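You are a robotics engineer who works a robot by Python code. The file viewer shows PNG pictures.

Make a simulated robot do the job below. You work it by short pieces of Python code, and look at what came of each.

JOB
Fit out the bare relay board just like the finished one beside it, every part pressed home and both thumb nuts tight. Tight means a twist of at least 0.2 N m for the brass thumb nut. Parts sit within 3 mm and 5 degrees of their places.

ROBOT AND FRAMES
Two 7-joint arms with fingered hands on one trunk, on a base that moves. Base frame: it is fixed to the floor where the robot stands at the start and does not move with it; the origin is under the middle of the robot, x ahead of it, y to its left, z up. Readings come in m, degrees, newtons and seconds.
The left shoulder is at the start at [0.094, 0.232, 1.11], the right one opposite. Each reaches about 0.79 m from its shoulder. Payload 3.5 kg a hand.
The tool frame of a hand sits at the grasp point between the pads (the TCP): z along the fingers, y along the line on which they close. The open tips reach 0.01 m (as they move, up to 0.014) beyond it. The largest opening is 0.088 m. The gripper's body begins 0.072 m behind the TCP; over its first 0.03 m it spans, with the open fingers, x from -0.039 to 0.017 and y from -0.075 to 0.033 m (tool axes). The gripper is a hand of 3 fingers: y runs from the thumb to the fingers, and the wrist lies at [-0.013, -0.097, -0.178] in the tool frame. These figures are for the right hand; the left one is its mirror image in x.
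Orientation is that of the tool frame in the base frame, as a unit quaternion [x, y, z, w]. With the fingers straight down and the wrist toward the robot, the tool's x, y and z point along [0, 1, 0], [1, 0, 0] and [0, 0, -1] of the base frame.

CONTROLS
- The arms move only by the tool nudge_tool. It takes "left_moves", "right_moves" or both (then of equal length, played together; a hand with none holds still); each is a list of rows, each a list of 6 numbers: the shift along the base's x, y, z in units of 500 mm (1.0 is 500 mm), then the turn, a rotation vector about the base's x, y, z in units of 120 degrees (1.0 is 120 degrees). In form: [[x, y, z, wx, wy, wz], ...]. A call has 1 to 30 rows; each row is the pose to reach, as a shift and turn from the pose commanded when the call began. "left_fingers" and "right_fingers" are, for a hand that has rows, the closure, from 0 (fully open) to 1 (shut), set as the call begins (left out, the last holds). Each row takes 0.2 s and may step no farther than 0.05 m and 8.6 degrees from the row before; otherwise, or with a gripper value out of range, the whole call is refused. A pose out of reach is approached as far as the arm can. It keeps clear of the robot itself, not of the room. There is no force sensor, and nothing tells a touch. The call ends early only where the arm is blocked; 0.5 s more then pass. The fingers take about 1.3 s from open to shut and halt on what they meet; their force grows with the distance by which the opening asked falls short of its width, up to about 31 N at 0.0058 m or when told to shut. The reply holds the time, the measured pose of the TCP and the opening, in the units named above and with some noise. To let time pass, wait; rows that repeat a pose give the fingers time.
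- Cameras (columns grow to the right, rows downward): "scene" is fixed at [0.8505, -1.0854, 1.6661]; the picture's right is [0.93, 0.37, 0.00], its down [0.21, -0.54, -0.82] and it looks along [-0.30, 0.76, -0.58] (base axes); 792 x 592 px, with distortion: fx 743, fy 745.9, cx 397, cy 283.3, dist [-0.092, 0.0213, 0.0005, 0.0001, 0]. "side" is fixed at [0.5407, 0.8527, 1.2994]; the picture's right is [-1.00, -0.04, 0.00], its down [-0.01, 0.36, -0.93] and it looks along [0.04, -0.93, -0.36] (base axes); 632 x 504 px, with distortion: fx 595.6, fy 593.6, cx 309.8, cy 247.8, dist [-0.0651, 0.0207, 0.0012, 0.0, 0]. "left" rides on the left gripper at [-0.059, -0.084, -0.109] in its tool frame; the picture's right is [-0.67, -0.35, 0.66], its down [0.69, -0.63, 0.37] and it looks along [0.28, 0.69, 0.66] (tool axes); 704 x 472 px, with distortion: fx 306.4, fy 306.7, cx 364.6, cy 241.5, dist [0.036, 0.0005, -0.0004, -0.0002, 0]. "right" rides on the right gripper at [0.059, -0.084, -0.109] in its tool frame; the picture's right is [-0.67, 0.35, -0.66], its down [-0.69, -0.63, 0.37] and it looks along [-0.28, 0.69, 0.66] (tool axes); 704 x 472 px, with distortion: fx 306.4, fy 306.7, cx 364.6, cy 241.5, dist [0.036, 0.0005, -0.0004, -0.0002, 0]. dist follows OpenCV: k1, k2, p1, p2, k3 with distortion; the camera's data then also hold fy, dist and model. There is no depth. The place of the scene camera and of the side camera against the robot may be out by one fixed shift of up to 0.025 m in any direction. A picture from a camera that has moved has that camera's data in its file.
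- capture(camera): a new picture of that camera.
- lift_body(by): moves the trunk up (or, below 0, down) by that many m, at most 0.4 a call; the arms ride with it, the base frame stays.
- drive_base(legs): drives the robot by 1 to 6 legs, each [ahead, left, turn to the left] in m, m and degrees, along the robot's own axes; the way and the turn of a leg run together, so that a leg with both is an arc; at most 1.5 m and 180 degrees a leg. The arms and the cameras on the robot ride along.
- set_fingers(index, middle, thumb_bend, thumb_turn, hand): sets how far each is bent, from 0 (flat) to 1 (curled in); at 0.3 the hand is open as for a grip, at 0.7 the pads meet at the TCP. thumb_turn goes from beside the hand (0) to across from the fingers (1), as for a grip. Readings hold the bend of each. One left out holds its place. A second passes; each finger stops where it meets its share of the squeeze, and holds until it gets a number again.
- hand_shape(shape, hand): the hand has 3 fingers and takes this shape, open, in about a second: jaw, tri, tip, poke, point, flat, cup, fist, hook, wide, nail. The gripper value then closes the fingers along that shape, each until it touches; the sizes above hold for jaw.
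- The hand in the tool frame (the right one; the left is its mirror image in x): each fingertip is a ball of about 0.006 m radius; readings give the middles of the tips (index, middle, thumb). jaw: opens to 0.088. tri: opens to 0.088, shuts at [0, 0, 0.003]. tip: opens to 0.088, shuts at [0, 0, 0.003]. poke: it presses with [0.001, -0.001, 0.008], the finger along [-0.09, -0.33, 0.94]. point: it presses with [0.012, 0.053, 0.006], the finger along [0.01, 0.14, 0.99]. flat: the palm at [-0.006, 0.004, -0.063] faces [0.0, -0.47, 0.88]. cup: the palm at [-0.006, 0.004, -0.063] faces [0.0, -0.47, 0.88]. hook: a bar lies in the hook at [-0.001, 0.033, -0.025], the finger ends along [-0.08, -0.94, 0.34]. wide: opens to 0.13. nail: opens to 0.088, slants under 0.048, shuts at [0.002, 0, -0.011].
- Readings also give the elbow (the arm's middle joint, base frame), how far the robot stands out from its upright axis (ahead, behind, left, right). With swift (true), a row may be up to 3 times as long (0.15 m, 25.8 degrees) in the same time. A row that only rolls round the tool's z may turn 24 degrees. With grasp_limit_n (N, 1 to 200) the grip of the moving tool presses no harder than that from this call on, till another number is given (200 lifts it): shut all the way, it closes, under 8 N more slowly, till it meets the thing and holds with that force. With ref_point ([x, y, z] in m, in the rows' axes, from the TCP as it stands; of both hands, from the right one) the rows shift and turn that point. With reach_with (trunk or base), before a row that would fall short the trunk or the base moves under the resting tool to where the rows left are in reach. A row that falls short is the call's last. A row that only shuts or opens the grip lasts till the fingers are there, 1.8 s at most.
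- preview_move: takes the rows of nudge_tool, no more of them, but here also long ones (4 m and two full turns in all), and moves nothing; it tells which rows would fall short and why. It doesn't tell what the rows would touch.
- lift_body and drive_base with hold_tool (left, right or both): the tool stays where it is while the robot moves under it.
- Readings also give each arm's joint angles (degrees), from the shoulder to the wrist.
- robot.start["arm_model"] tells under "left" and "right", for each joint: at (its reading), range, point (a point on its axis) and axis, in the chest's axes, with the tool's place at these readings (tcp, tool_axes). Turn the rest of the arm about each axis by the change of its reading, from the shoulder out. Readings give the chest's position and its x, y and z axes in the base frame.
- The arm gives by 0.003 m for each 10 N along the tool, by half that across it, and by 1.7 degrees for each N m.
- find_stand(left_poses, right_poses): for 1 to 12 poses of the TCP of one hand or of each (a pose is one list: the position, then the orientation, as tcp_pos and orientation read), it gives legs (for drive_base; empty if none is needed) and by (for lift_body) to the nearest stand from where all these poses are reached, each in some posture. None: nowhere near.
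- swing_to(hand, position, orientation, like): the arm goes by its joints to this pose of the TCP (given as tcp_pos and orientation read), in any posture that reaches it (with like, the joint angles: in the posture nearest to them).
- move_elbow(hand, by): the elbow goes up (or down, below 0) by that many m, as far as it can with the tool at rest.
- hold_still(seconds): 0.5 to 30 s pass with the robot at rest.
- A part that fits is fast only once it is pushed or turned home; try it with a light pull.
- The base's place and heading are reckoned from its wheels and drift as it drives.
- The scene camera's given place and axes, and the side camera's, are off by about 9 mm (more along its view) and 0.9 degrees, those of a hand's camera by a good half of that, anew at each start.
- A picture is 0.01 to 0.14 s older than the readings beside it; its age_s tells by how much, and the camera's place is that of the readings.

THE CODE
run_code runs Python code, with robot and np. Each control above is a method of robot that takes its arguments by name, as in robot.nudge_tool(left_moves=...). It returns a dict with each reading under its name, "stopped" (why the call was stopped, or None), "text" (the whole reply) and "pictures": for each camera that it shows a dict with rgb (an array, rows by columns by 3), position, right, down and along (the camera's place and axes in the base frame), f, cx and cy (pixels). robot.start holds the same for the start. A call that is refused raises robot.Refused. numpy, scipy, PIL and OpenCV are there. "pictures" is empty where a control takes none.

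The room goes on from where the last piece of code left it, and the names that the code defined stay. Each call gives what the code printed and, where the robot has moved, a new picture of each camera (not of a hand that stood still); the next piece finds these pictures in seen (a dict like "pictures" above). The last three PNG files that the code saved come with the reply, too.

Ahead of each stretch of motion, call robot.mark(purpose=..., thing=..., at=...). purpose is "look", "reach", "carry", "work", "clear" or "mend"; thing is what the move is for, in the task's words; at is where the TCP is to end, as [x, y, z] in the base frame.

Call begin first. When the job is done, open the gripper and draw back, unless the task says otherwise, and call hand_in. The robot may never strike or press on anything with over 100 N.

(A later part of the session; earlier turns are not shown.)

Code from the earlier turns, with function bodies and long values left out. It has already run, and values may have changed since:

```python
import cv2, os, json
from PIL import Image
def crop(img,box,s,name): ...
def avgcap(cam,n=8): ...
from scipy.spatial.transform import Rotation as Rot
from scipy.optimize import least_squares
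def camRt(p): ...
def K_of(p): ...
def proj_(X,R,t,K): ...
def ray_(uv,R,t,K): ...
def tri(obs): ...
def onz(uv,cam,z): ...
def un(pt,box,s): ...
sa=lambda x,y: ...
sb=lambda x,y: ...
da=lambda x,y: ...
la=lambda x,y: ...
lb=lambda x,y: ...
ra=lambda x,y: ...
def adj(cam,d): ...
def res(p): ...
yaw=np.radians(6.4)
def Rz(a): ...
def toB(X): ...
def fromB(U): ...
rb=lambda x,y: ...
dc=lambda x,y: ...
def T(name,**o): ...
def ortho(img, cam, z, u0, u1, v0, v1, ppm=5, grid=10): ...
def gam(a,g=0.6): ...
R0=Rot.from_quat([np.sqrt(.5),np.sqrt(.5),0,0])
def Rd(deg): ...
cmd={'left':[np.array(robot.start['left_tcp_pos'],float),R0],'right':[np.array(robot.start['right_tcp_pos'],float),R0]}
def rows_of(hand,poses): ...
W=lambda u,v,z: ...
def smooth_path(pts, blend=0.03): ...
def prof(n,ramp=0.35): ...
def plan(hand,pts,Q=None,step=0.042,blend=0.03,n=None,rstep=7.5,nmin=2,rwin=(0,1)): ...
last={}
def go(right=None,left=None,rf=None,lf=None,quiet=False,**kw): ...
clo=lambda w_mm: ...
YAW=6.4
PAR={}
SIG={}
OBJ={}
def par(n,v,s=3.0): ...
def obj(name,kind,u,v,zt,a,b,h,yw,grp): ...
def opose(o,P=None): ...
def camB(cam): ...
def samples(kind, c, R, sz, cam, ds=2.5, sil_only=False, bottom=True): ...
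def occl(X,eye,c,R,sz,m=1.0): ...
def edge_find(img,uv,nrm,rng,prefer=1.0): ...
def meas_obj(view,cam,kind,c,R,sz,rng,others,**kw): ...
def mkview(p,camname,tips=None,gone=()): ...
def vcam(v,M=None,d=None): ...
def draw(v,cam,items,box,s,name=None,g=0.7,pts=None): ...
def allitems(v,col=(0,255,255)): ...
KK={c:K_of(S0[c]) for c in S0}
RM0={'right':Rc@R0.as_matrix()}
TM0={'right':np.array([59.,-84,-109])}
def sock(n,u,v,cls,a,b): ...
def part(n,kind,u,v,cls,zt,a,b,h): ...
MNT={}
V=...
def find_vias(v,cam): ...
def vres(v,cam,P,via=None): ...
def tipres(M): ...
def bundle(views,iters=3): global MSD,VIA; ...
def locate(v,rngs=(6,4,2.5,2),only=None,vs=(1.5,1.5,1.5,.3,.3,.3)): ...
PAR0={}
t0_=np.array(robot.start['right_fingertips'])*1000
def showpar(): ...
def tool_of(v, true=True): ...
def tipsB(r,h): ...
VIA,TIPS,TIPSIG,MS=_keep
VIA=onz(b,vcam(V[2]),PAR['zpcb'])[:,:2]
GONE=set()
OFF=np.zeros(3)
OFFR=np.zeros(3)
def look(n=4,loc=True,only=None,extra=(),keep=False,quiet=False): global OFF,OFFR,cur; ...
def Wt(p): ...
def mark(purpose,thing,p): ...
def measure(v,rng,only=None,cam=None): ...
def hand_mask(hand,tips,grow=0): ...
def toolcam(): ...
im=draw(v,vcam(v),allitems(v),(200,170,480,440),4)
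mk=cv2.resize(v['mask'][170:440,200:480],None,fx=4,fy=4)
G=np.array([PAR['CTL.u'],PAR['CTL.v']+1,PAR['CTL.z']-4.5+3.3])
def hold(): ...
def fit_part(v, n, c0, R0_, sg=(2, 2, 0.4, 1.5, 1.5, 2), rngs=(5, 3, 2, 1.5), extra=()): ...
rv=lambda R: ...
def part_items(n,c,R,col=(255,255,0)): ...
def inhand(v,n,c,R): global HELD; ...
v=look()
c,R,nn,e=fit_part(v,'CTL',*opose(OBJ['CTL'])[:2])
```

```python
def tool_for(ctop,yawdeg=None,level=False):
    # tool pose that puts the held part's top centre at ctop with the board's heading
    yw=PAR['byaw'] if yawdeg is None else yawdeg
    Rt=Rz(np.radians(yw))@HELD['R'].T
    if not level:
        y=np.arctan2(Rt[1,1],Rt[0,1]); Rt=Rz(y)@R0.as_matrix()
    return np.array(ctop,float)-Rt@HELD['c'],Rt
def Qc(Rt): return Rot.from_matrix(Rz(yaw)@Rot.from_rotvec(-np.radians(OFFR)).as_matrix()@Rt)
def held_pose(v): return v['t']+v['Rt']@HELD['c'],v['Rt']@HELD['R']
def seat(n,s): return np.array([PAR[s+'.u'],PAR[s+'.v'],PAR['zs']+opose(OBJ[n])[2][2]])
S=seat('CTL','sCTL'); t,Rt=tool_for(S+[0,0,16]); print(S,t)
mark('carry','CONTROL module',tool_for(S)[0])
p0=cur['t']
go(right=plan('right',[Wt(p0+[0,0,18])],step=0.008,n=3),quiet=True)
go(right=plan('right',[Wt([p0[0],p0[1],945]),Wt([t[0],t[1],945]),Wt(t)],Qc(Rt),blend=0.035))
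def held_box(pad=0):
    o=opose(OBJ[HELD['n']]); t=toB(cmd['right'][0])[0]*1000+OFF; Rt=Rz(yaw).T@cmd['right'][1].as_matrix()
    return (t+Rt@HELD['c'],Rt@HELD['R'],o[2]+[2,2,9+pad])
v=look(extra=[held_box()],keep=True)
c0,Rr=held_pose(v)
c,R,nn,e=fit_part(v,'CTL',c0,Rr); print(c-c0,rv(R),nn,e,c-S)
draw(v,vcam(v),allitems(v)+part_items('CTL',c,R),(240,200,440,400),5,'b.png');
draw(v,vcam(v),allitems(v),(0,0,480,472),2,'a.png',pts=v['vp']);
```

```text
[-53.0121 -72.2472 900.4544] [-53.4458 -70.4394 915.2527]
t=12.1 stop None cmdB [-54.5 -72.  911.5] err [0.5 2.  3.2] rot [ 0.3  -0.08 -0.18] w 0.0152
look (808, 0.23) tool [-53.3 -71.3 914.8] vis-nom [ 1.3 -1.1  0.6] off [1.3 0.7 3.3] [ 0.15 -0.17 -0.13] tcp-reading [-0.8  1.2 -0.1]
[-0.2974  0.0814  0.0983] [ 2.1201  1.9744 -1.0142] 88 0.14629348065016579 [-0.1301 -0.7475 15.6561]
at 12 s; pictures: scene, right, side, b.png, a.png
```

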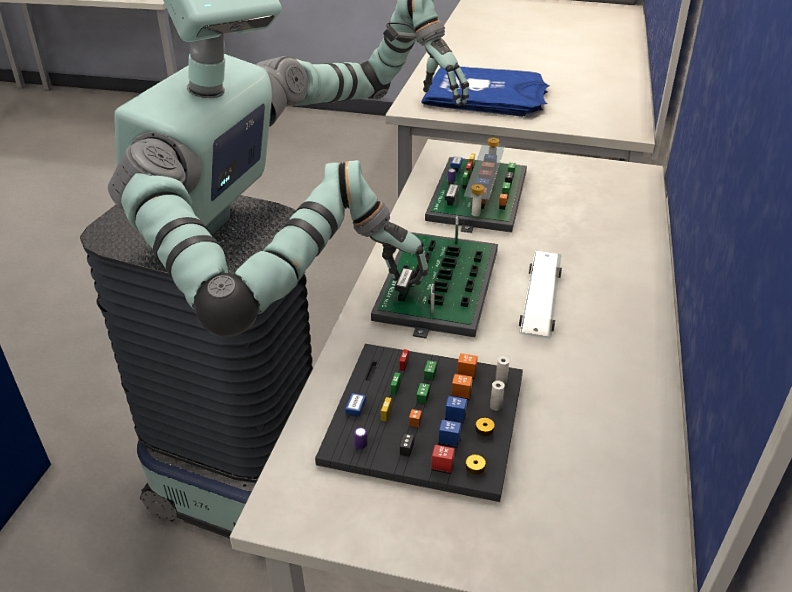

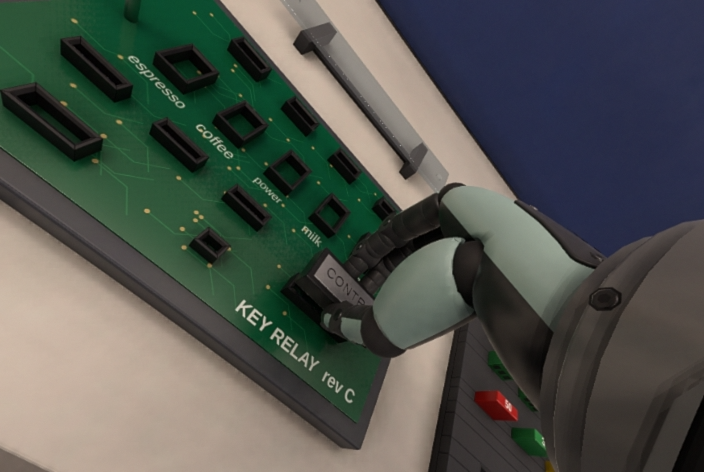

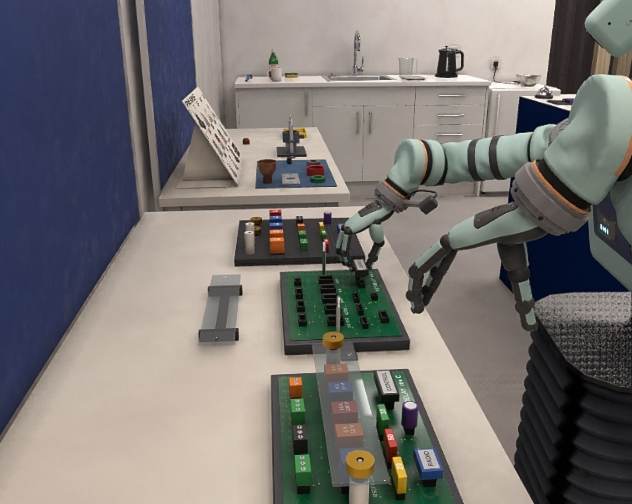

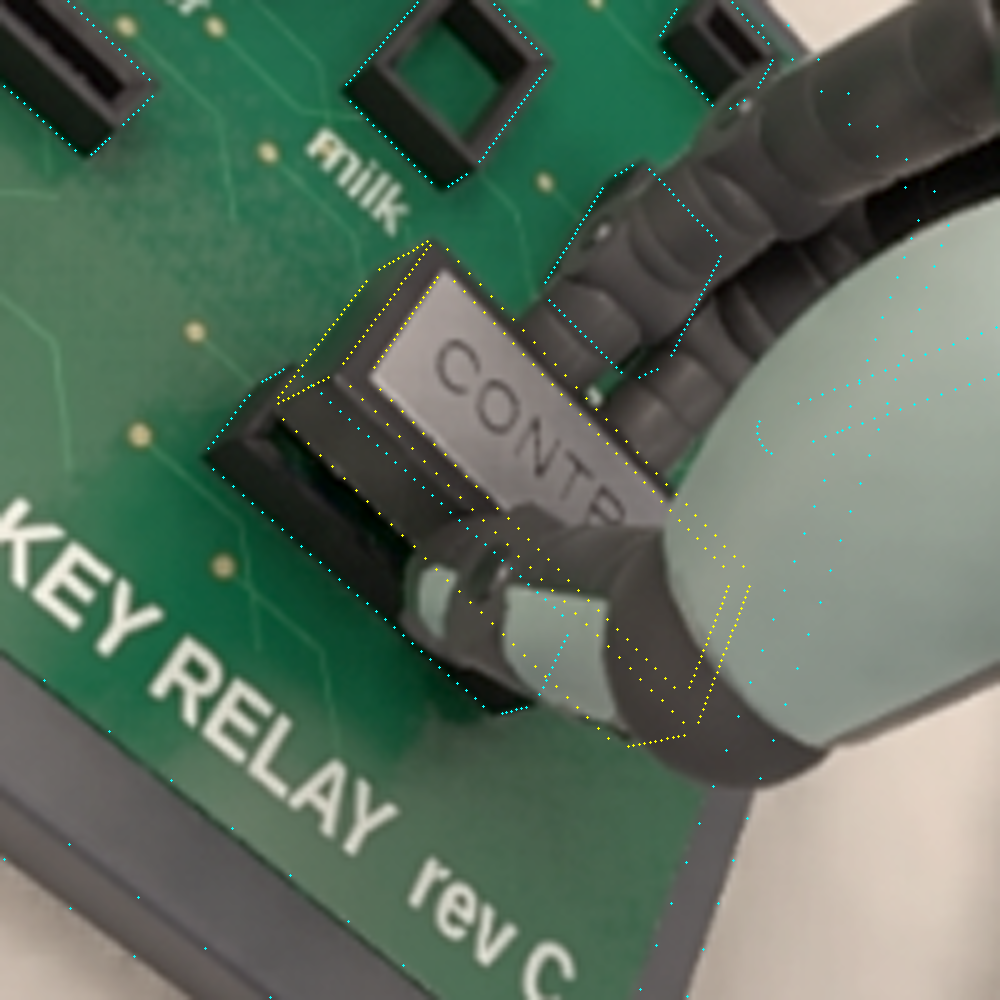

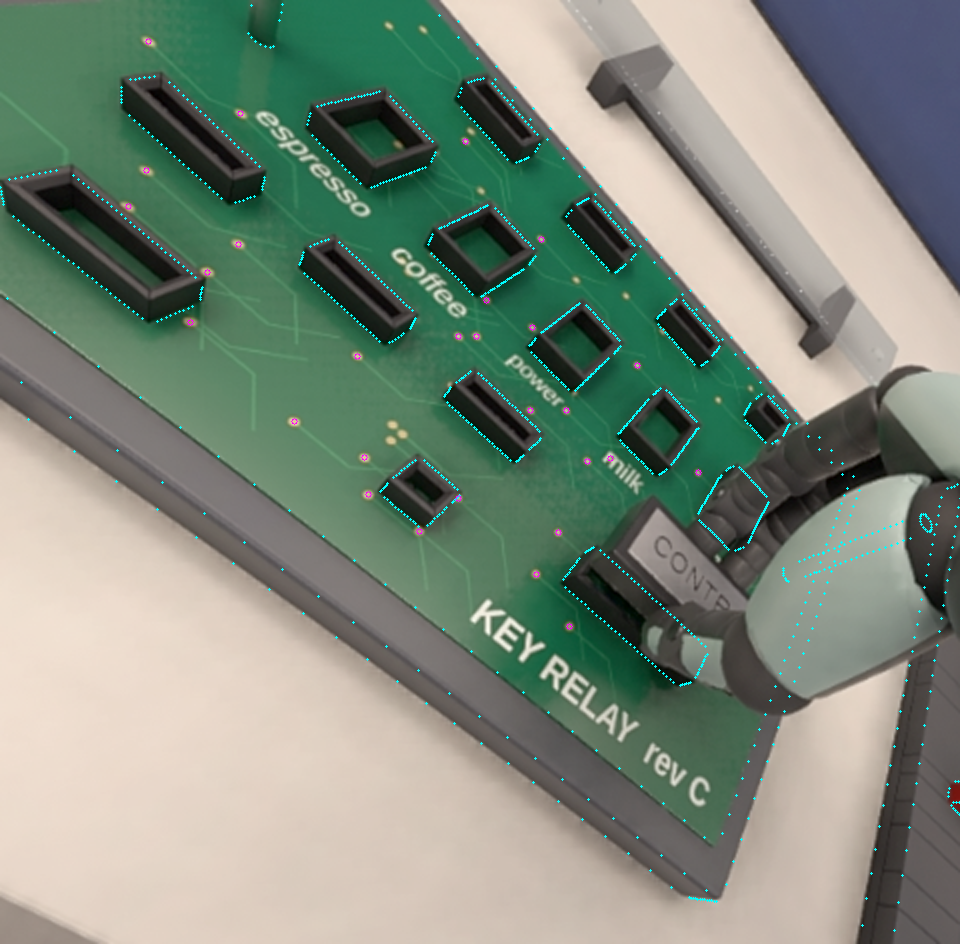

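```python
print(last['right_fingertips'],last['right_bend'])
PAR['sRAD.u']+=0.6; PAR['sRAD.a']=11.5
for rng in (2,1.5,1.2):
    for vv in V: measure(vv,rng)
    print(bundle(V))
print(MNT['right'],[np.round(vv['d'],2) for vv in V[3:]]); print({k:round(float(x),1) for k,x in PAR.items() if k[0] in 'szh' or k[:3]=='CTL'})
v=look(n=8,extra=[held_box()])
c0,Rr=held_pose(v)
for sg in ((2,2,.4,6,6,4),(3,3,3,10,10,4)):
    c,R,nn,e=fit_part(v,'CTL',c0,Rr,sg=sg,rngs=(5,3,2,1.5,1.5)); print(c-c0,rv(R),nn,e,c-seat('CTL','sCTL'))
a=draw(v,vcam(v),part_items('CTL',c,R),(270,230,410,360),7,'a.png',g=0.5)
vs=mkview(avgcap('scene'),'scene'); vd=mkview(avgcap('side'),'side')
a=draw(vs,vcam(vs),[],(375,240,440,305),9,g=0.5); b=draw(vd,vcam(vd),[],(328,230,393,295),9,g=0.5)
a2=draw(vs,vcam(vs),part_items('CTL',c,R),(375,240,440,305),9,g=0.5); b2=draw(vd,vcam(vd),part_items('CTL',c,R),(328,230,393,295),9,g=0.5)
Image.fromarray(np.vstack([np.hstack([a,b]),np.hstack([a2,b2])])).save('b.png')
```

```text
[[0.0055, 0.0141, 0.0025], [-0.0092, 0.0136, 0.0033], [-0.0001, -0.0136, 0.0028]] [0.63, 0.63, 0.61, 1.0]
[0.2, 0.2, 0.17, 0.18, 0.23, 0.14, 0.11, 0.13, 0.15]
[0.19, 0.2, 0.18, 0.18, 0.21, 0.13, 0.11, 0.13, 0.13]
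[0.19, 0.19, 0.16, 0.16, 0.21, 0.12, 0.1, 0.12, 0.12]
[  6.6067  -0.8235 -11.7058   0.1657   0.2243   0.3783] [array([ 0.15, -0.07, -0.1 , -0.04, -0.07, -0.05]), array([ 0.03,  0.02, -0.08, -0.02, -0.  , -0.01]), array([-0.46,  0.  ,  0.07,  0.03,  0.09,  0.04]), array([ 0.04,  0.16, -0.33,  0.06,  0.01,  0.01]), array([-0.1 , -0.04,  0.16, -0.03,  0.06, -0.04]), array([ 0.45, -0.04,  0.12, -0.01, -0.1 ,  0.04])]
{'zero': 0.0, 'zs': 888.8, 'hs': 7.9, 'zpcb': 880.5, 'sR0.u': 6.8, 'sR0.v': -81.7, 'sR.a': 25.6, 'sR.b': 18.9, 'sR1.u': 6.6, 'sR1.v': -42.7, 'sR2.u': 6.3, 'sR2.v': -4.0, 'sR3.u': 6.1, 'sR3.v': 35.2, 'sR4.u': 5.9, 'sR4.v': 74.4, 'sT0.u': 57.1, 'sT0.v': -75.1, 'sT2.a': 12.5, 'sT2.b': 16.7, 'sT1.u': 55.5, 'sT1.v': -27.3, 'sT3.a': 9.7, 'sT3.b': 25.6, 'sT2.u': 55.2, 'sT2.v': 20.9, 'sT3.u': 55.0, 'sT3.v': 68.9, 'sF0.u': -36.8, 'sF0.v': -3.7, 'sF.a': 8.9, 'sF.b': 25.5, 'sF1.u': -36.9, 'sF1.v': 40.4, 'sF2.u': -37.1, 'sF2.v': 84.4, 'sCTL.u': -53.6, 'sCTL.v': -72.0, 'sCTL.a': 11.6, 'sCTL.b': 47.4, 'sCAP.u': -68.0, 'sCAP.v': -6.4, 'sCAP.a': 9.8, 'sCAP.b': 12.4, 'sRAD.u': -70.3, 'sRAD.v': 68.4, 'sRAD.a': 11.7, 'sRAD.b': 27.8, 'studm.u': 6.6, 'studm.v': -116.9, 'stud.z': 942.2, 'stud.d': 5.9, 'stud.h': 61.0, 'studp.u': 5.6, 'studp.v': 109.4, 'CTL.u': -57.0, 'CTL.v': -274.1, 'CTL.z': 890.6, 'CTL.a': 21.2, 'CTL.b': 53.8, 'CTL.h': 11.0, 'CTL.yaw': 0.1, 'CTLl.a': 16.3, 'CTLl.b': 48.4}
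look (811, 0.12) tool [-54.2 -70.7 914.6] vis-nom [ 0.4 -0.5  0.4] off [0.4 1.3 3.1] [ 0.12 -0.24 -0.17] tcp-reading [0.1 0.6 0.1]
[-0.3015 -0.0238  0.0864] [ 2.3722  2.1512 -1.1081] 88 0.1198989848380915 [-0.4339 -0.5263 16.1094]
[-1.2658  0.3537  1.599 ] [ 1.9131  2.2095 -1.1861] 87 0.11112747049162125 [-1.3983 -0.1488 17.622 ]
at 12 s; pictures: a.png, b.png
```

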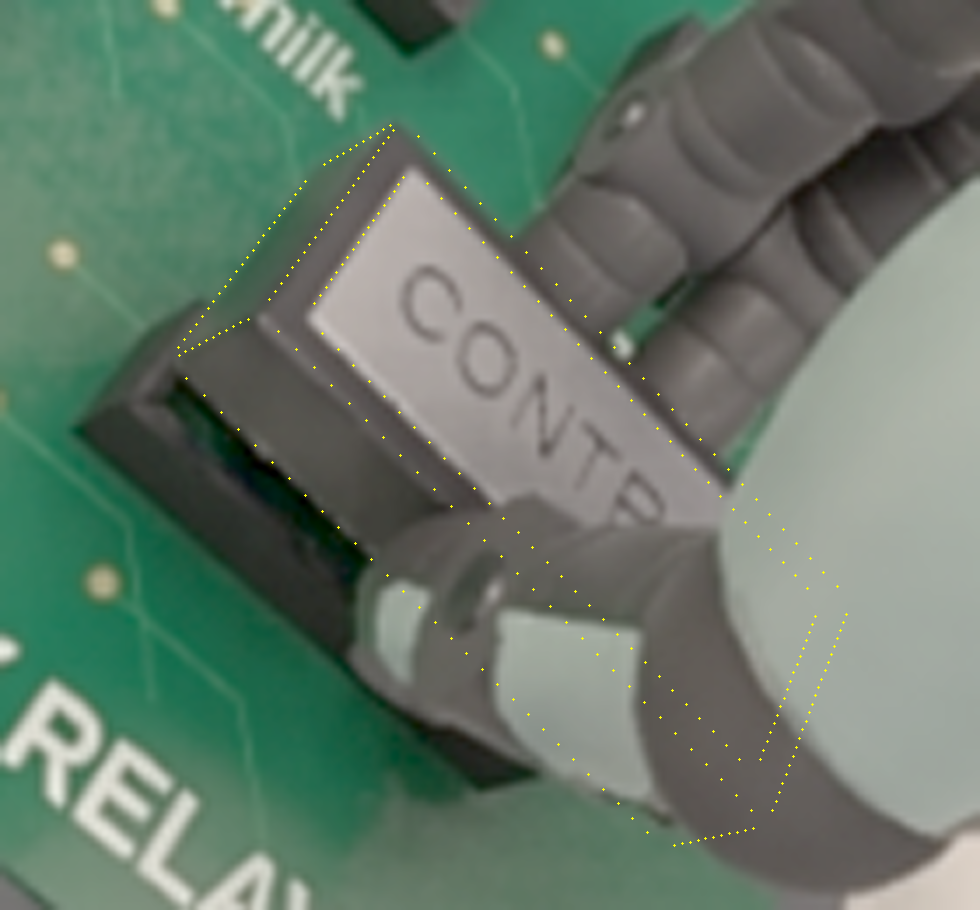

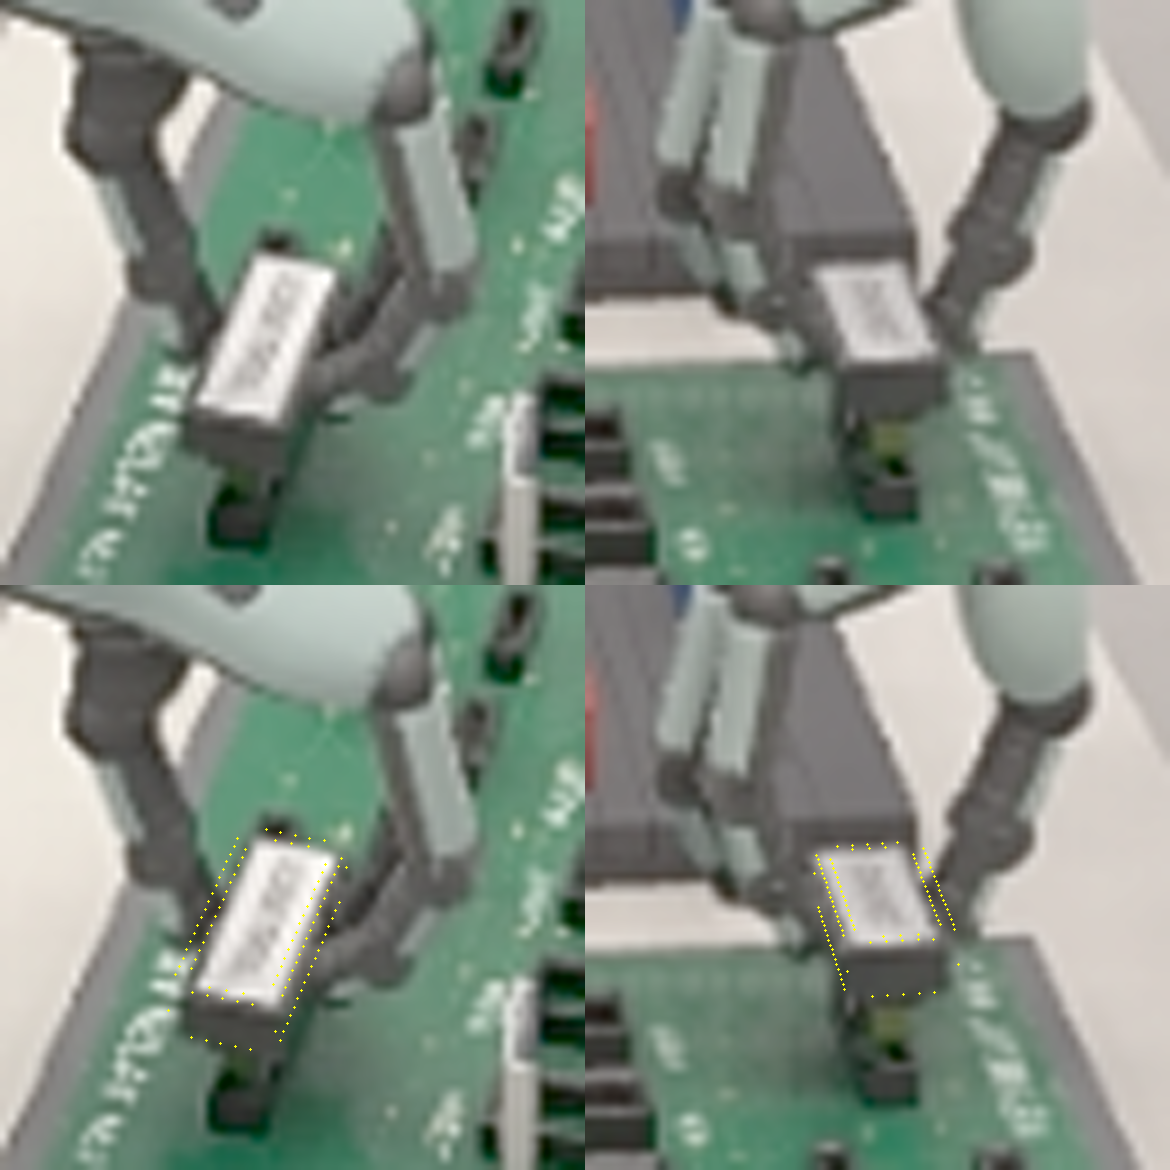

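```python
def fixviews(n=4):
    out=[]
    for c in('scene','side'):
        w=mkview(avgcap(c,n),c,None,GONE); out.append(w)
    return out
def hand_boxes(v):
    # rough boxes of the fingers, to leave out what they hide in the fixed cameras
    t,Rt,tp=v['t'],v['Rt'],v['tips']; B=[]
    def seg(a,b,r):
        a=t+Rt@a; b=t+Rt@b; z=(b-a)/np.linalg.norm(b-a); x=np.cross([0,1,0.01],z); x/=np.linalg.norm(x)
        B.append((b,np.c_[x,np.cross(z,x),z],np.array([2*r,2*r,np.linalg.norm(b-a)+r*0.8])))
    for k in(0,1):
        s=(1,-1)[k]; j1=tp[k]+[s,12,-8]; j2=tp[k]+[2*s,22,-26]; j3=np.array([(10,-14)[k],24,-58])
        seg(tp[k],j1,4.5);seg(j1,j2,6);seg(j2,j3,7)
    j1=tp[2]+[0,-8,-16]; j2=tp[2]+[0,-18,-42]; seg(tp[2],j1,5);seg(j1,j2,6);seg(j2,np.array([0,-30,-80]),11)
    seg(np.array([-2,24,-58.]),np.array([-2,-60,-110.]),20)
    return B
def fit_multi(views,n,c0,R0_,sg=(2,2,1.5,4,4,3),rngs=(4,2.5,1.5,1.2),hb=(),bottom=True):
    sg=np.array(sg,float); x=np.zeros(6)
    o=OBJ[n]; subs=[(n,o['kind'],opose(o)[2])]+([(n+'l','plate',opose(OBJ[n+'l'])[2])] if n+'l' in OBJ else [])
    ps=lambda x:(c0+x[:3],Rot.from_rotvec(np.radians(x[3:])).as_matrix()@R0_)
    oth=[opose(q) for k,q in OBJ.items() if k!=n and k not in GONE and q['grp']=='part']+[opose(OBJ[k]) for k in('studm','studp') if n[:2] not in('SP','N1','N2')]
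    for rng in rngs:
        ms=[]
        for v in views:
          cam=vcam(v); hand=v['cam']=='right'
          for k,kind,sz in subs:
            m=meas_obj(v,cam,kind,*ps(x),sz,rng if hand else max(1.0,rng/2.5),oth+([] if hand else list(hb)),ds=1.5,bottom=bottom)
            if m is not None and k in('CTL','RAD'):
                kk=m['L'][:,2]<-0.01; m={a:b[kk] for a,b in m.items()}
            if m is not None and len(m['L']): ms.append((m,sz,cam,v['cam']))
        def f(x):
            c,R=ps(x)
            return np.concatenate([((proj_(c+(m['L']*sz)@R.T,*cam)-m['pt'])*m['n']).sum(1)*m['w'] for m,sz,cam,_ in ms]+[x/sg])
        x=least_squares(f,x,loss='cauchy',f_scale=max(0.5,rng/3),x_scale=sg,max_nfev=20).x
    r=f(x)[:-6]; cnt={}
    for m,_,_,cn in ms: cnt[cn]=cnt.get(cn,0)+len(m['L'])
    return (*ps(x),cnt,round(float(np.median(np.abs(r))),2))
def sheet(v,fv,n,c,R,name='a.png',half=42):
    ims=[]
    for w in [v]+fv:
        cam=vcam(w); ctr=c-[0,0,12]; q=proj_(ctr,*cam)[0]; hp=int(half*cam[2][0]/((ctr-cam[1])@cam[0][2]))
        H,Wd=w['rgb'].shape[:2]; x0=int(np.clip(q[0]-hp,0,Wd-2*hp)); y0=int(np.clip(q[1]-hp,0,H-2*hp))
        ims.append(cv2.resize(draw(w,cam,part_items(n,c,R),(x0,y0,x0+2*hp,y0+2*hp),520/(2*hp),g=0.6),(520,520)))
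    Image.fromarray(np.hstack(ims)).save(name)
def check(S=None,keep=False,show=True,quiet=False,upd=True,**kw):
    n=HELD['n']; v=look(extra=[held_box()],keep=keep,quiet=True); fv=fixviews()
    c0,Rr=held_pose(v)
    c,R,cnt,e=fit_multi([v]+fv,n,c0,Rr,hb=hand_boxes(v),**kw)
    print('  tool',np.round(v['t'],1),'off',np.round(OFF,1),np.round(OFFR,1),'| slip',np.round(c-c0,1),'rot',np.round(rv(R),1),cnt,e,'' if S is None else '| to seat %s'%np.round(c-S,1))
    if upd: inhand(v,n,c,R)
    if show: sheet(v,fv,n,c,R)
    return c,R
S=seat('CTL','sCTL')
c,R=check(S)
mark('work','CONTROL module',tool_for(S)[0])
t1,Rt=tool_for(S+[0,0,10],level=True); t2,_=tool_for(S+[0,0,4],level=True)
OFF0=OFF.copy()
ps=plan('right',[Wt(t1)],Qc(Rt),n=3); Q=ps[-1][1]
ps+=[(Wt(t1+(t2-t1)*f),Q) for f in(0.4,0.8,1)]
go(right=ps)
c,R=check(S)
```

```text
tool [-54.2 -70.7 914.6] off [0.4 1.3 3.1] [ 0.1 -0.2 -0.2] | slip [ 0.1 -0.1  0. ] rot [ 1.9  1.7 -0.5] {'right': 84, 'scene': 37, 'side': 43} 0.11 | to seat [-0.1 -0.6 16. ]
t=13.6 stop None cmdB [-54.5 -71.4 899.4] err [-1.4  2.2  6.6] rot [-0.12  0.03  0.2 ] w 0.0152
  tool [-54.6 -69.8 906.4] off [-0.1  1.7  7. ] [-0.2 -0.1  0. ] | slip [0.  0.1 0.7] rot [-0.6  0.5  0.5] {'right': 88, 'scene': 49, 'side': 49} 0.09 | to seat [-0.4  0.5  8.6]
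at 14 s; pictures: scene, right, side, a.png
```

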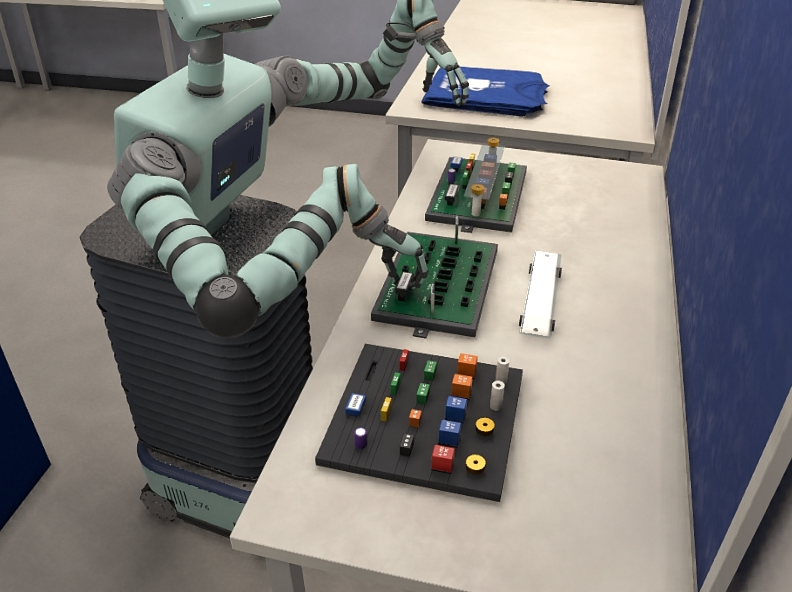

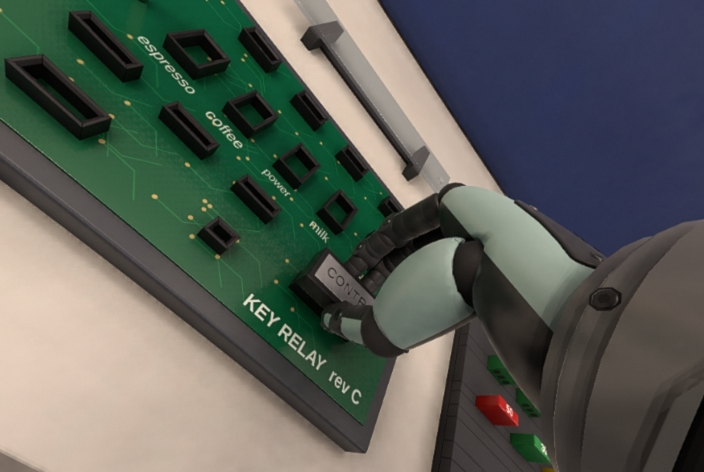

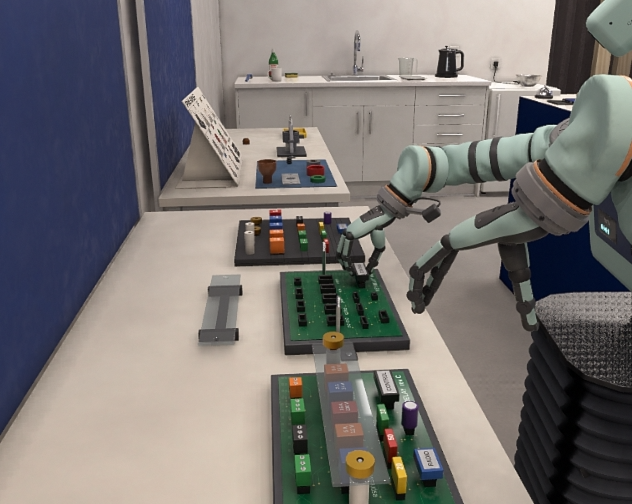

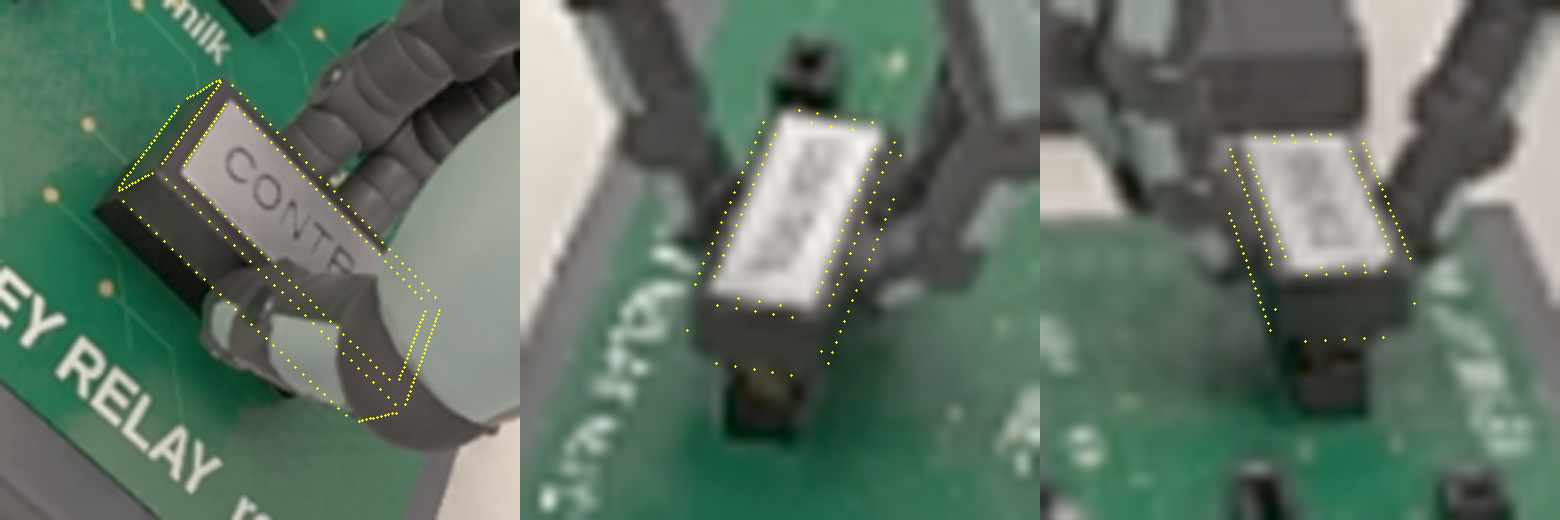

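```python
lv=V[4]
def tri_v(o): 
    X=tri([(vcam(w),uv) for w,uv in o]); return X
nm_=tri_v([(V[1],dc(412,71)),(V[0],un((545,470),(400,120),7)),(V[2],un((513,563),(290,390),8))]); np_=tri_v([(V[1],dc(570,811)),(V[0],un((655,140),(400,120),7))])
print(nm_,np_)
dsamp=(nm_+np_)/2-[(PAR['studm.u']+PAR['studp.u'])/2,(PAR['studm.v']+PAR['studp.v'])/2,0]; dsamp[2]=0; print(dsamp)
items=[]; SAMP={}
for n,s in (('CTL','sCTL'),('RAD','sRAD'),('CAP','sCAP'),('F30','sF0'),('F50','sF1'),('F20','sF2'),('To','sT0'),('Tg1','sT1'),('Tg2','sT3'),('Ro1','sR0'),('Rr','sR2')):
    c0=seat(n,s)+dsamp
    lv2=dict(lv); lv2['cam']='right'; lv2['nom']=vcam(lv); lv2['d']=-MNT['right']*0
    vs_=[dict(w) for w in (V[0],V[1],lv)]
    c,R,cnt,e=fit_multi(vs_,n,c0,np.eye(3),sg=(3,3,3,.1,.1,.5),rngs=(7,5,3,2.5))
    print(n,np.round(c-c0,1),round(c[2],1),cnt,e); items+=part_items(n,c,R); SAMP[n]=c
draw(lv,vcam(lv),items,(335,130,570,440),4,'a.png'); draw(V[1],vcam(V[1]),items,(265,325,470,504),6,'b.png')
a=draw(vs,vcam(vs),[],(388,262,424,304),20,g=0.45); b=draw(vd,vcam(vd),[],(344,250,380,292),20,g=0.45)
Image.fromarray(np.hstack([a,b])).save('c.png')
```

```text
[ 24.7422 228.8782 944.6816] [ 23.9444 455.7893 944.8512]
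[ 18.2189 346.0726   0.    ]
CTL [-0.2 -0.6  4.7] 904.5 {'scene': 44, 'side': 100, 'left': 116} 0.13
RAD [-0.1 -1.4  4.7] 904.5 {'scene': 26, 'side': 83, 'left': 88} 0.12
CAP [ 0.2 -0.5  1.8] 915.4 {'scene': 35, 'side': 60, 'left': 66} 0.29
F30 [-0.4 -0.9  1.9] 910.9 {'scene': 24, 'side': 69, 'left': 76} 0.17
F50 [-0.3 -1.2  1.6] 910.6 {'scene': 19, 'side': 70, 'left': 66} 0.29
F20 [-0.3 -1.7  1.7] 910.7 {'scene': 18, 'side': 81, 'left': 75} 0.17
To [-0.6 -1.3  2.1] 908.2 {'scene': 24, 'side': 51, 'left': 38} 0.2
Tg1 [ 0.7 -0.9  2.1] 908.1 {'scene': 27, 'side': 72, 'left': 35} 0.2
Tg2 [ 0.6 -1.3  2.1] 908.1 {'scene': 21, 'side': 84} 0.18
Ro1 [-0.1 -1.1  4.6] 919.4 {'scene': 35, 'side': 79, 'left': 91} 0.16
Rr [-0.9 -0.9  0.1] 915.0 {'scene': 19, 'side': 48, 'left': 66} 0.25
at 14 s; pictures: a.png, b.png, c.png
```

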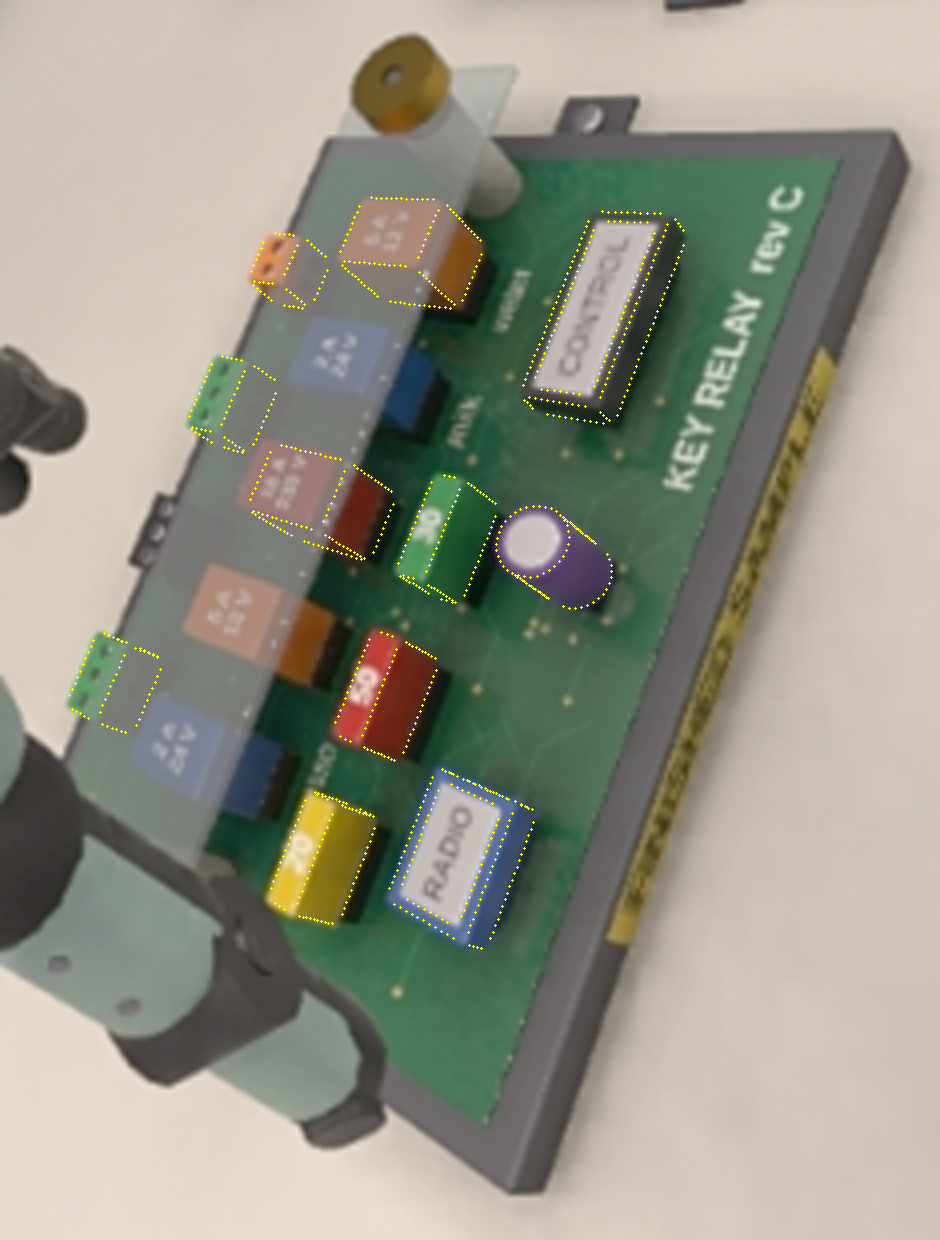

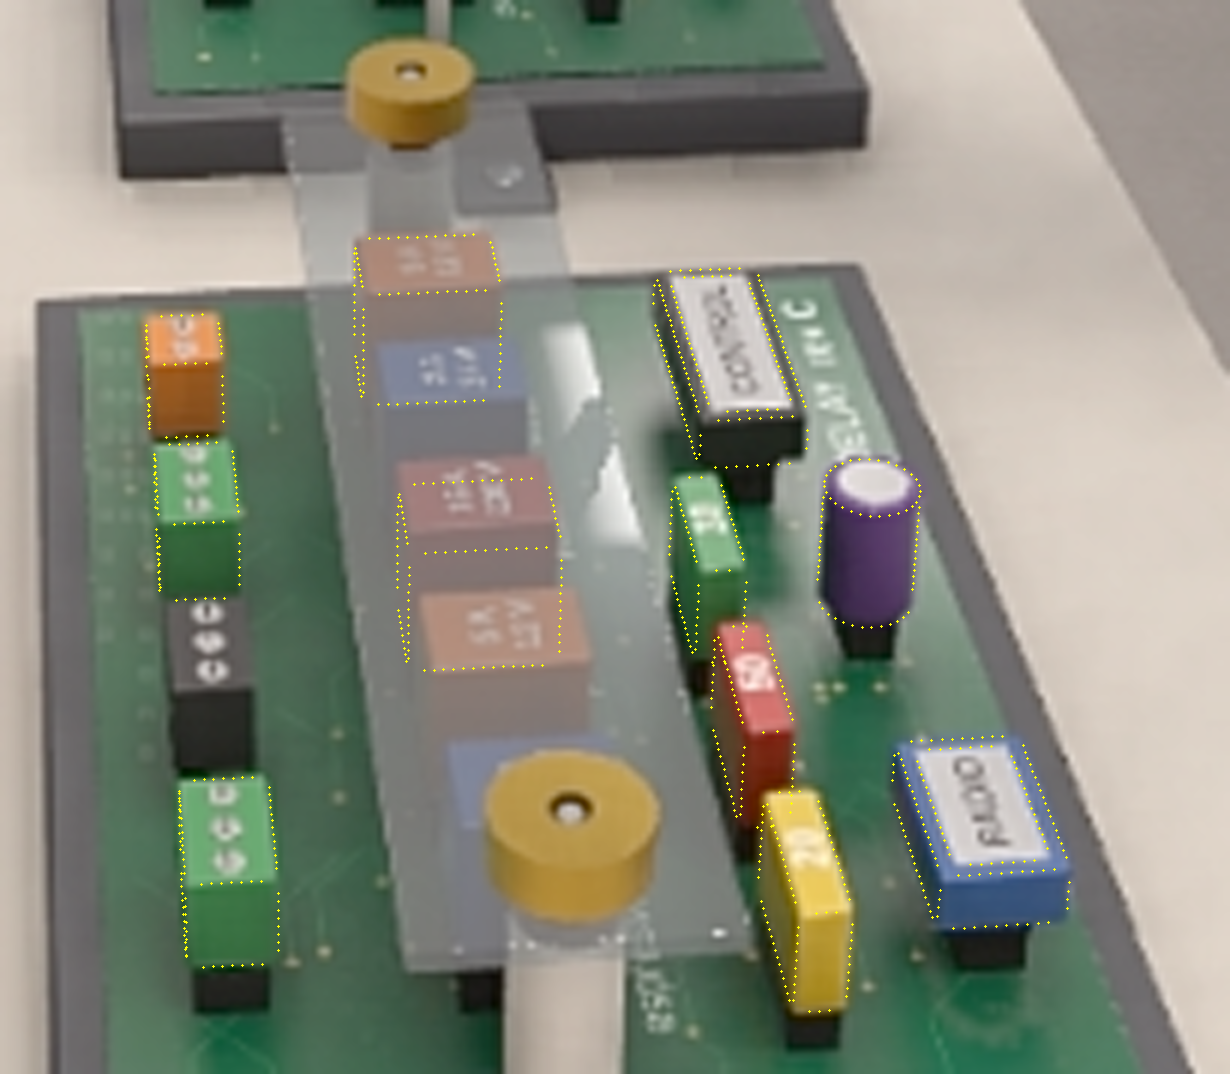

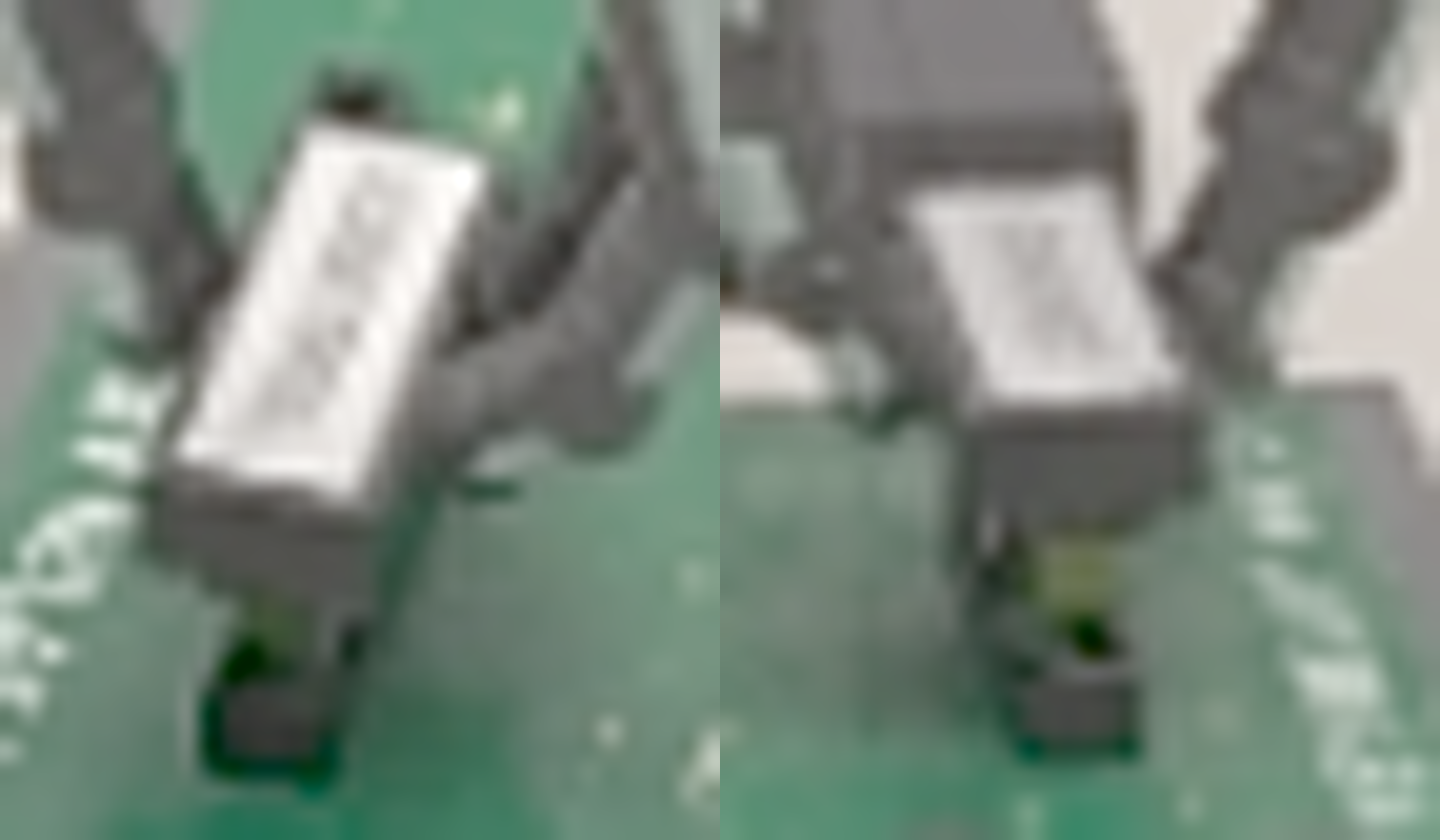

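```python
TRAYZ={n:PAR[OBJ[n]['zt']] for n in OBJ if OBJ[n]['grp']=='part'}
DZ=13.0
def seat(n,s): return np.array([PAR[s+'.u'],PAR[s+'.v'],TRAYZ[n]+DZ])
S=seat('CTL','sCTL')
def down(dz,n=3,dxy=(0,0),**kw):
    p,Q=cmd['right']; d=Rz(yaw)@np.array([dxy[0],dxy[1],-dz])/1000
    return go(right=[(p+d*f,Q) for f in prof(n,0.25)],**kw)
down(6,4)
c,R=check(S)
```

```text
t=14.6 stop None cmdB [-54.5 -71.4 893.4] err [0.  1.2 7.9] rot [-0.12 -0.14 -0.04] w 0.0153
  tool [-54.5 -70.1 901.5] off [-0.   1.4  8.1] [-0.2 -0.3 -0.1] | slip [-0.1 -0.2  0.5] rot [0.4 0.3 0.5] {'right': 86, 'scene': 46, 'side': 49} 0.1 | to seat [-0.5 -0.   0.4]
at 15 s; pictures: scene, right, side, a.png
```

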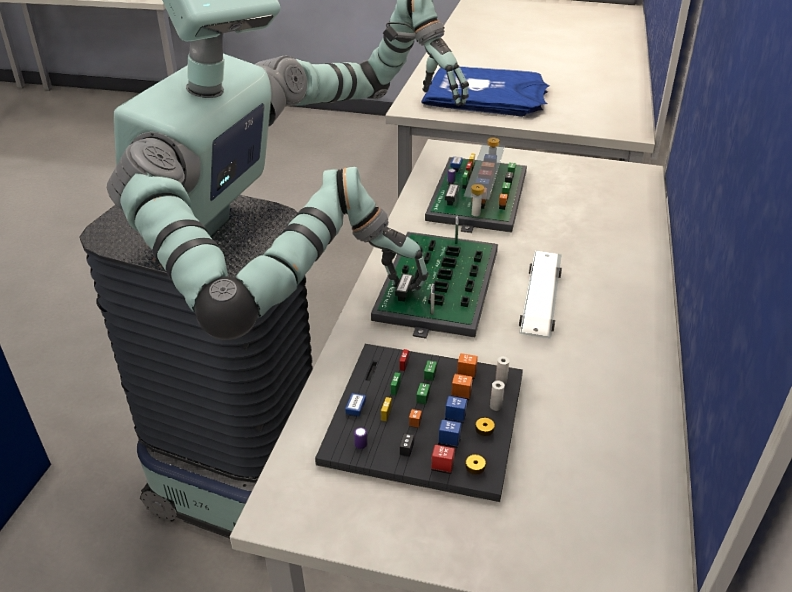

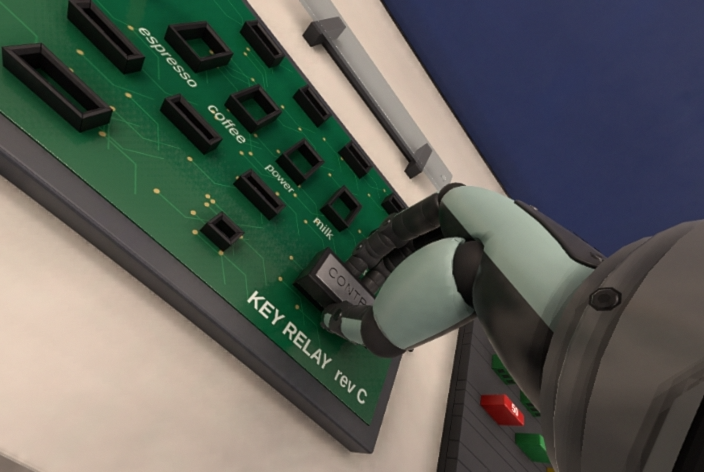

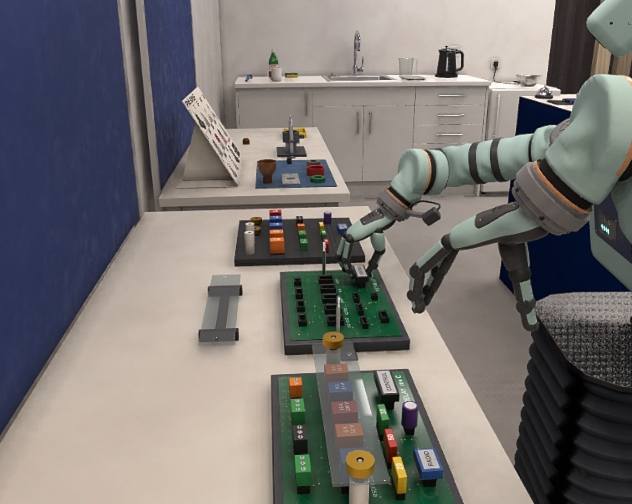

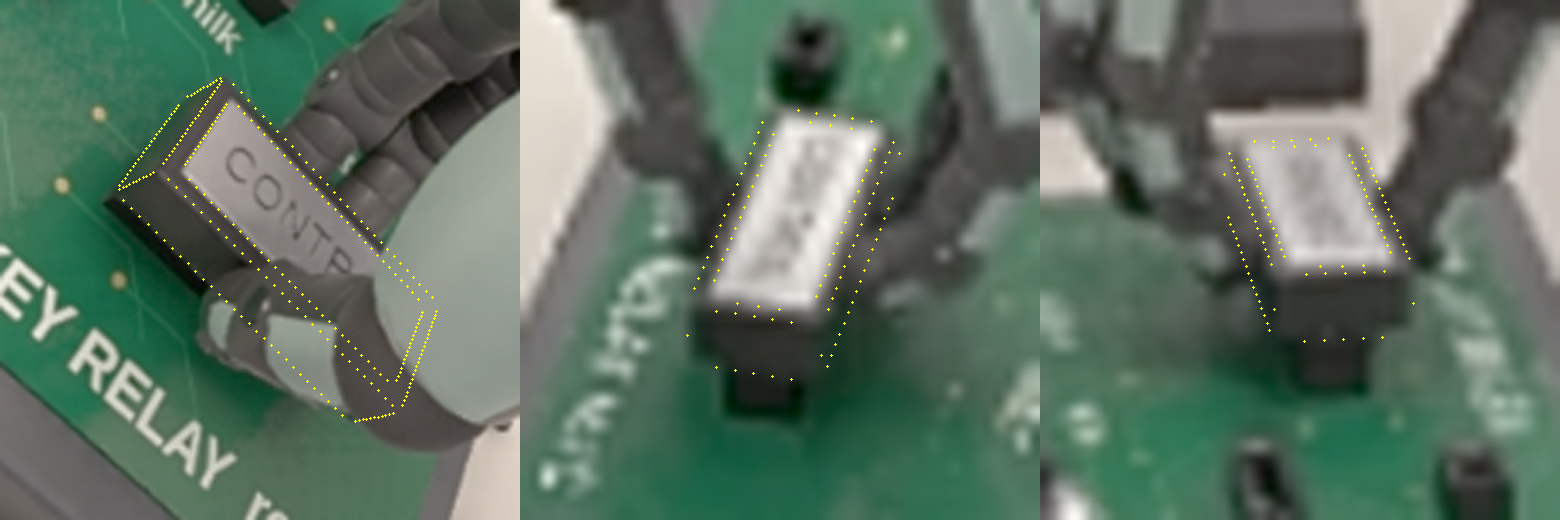

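```python
down(2.5,2)
c,R=check(S,show=False)
# light pull: about 1.5 mm beyond the unloaded pose
up=(cur['off'][2]-OFF0[2])+1.2+1.5
print(up); down(-up,3)
c,R=check(S)
```

```text
t=15.1 stop None cmdB [-54.5 -71.4 890.9] err [ 0.   1.2 10.2] rot [-0.13 -0.3  -0.04] w 0.0153
  tool [-54.6 -70.  901.3] off [-0.1  1.4 10.4] [-0.3 -0.4 -0.1] | slip [ 0.1 -0.1  0.2] rot [0.3 0.  0.6] {'right': 86, 'scene': 48, 'side': 48} 0.09 | to seat [-0.5 -0.1  0.4]
9.96237859771777
t=16.2 stop None cmdB [-54.5 -71.4 900.8] err [-1.   0.6  1.1] rot [-0.03  0.1   0.11] w 0.0152
  tool [-54.4 -70.8 902.9] off [0.1 0.6 2.1] [-0.2 -0.  -0.1] | slip [-0.5  0.8 -1.6] rot [ 0.4 -0.4  0.5] {'right': 88, 'scene': 38, 'side': 41} 0.1 | to seat [-0.7 -0.1  0.4]
at 16 s; pictures: scene, side, a.png
```

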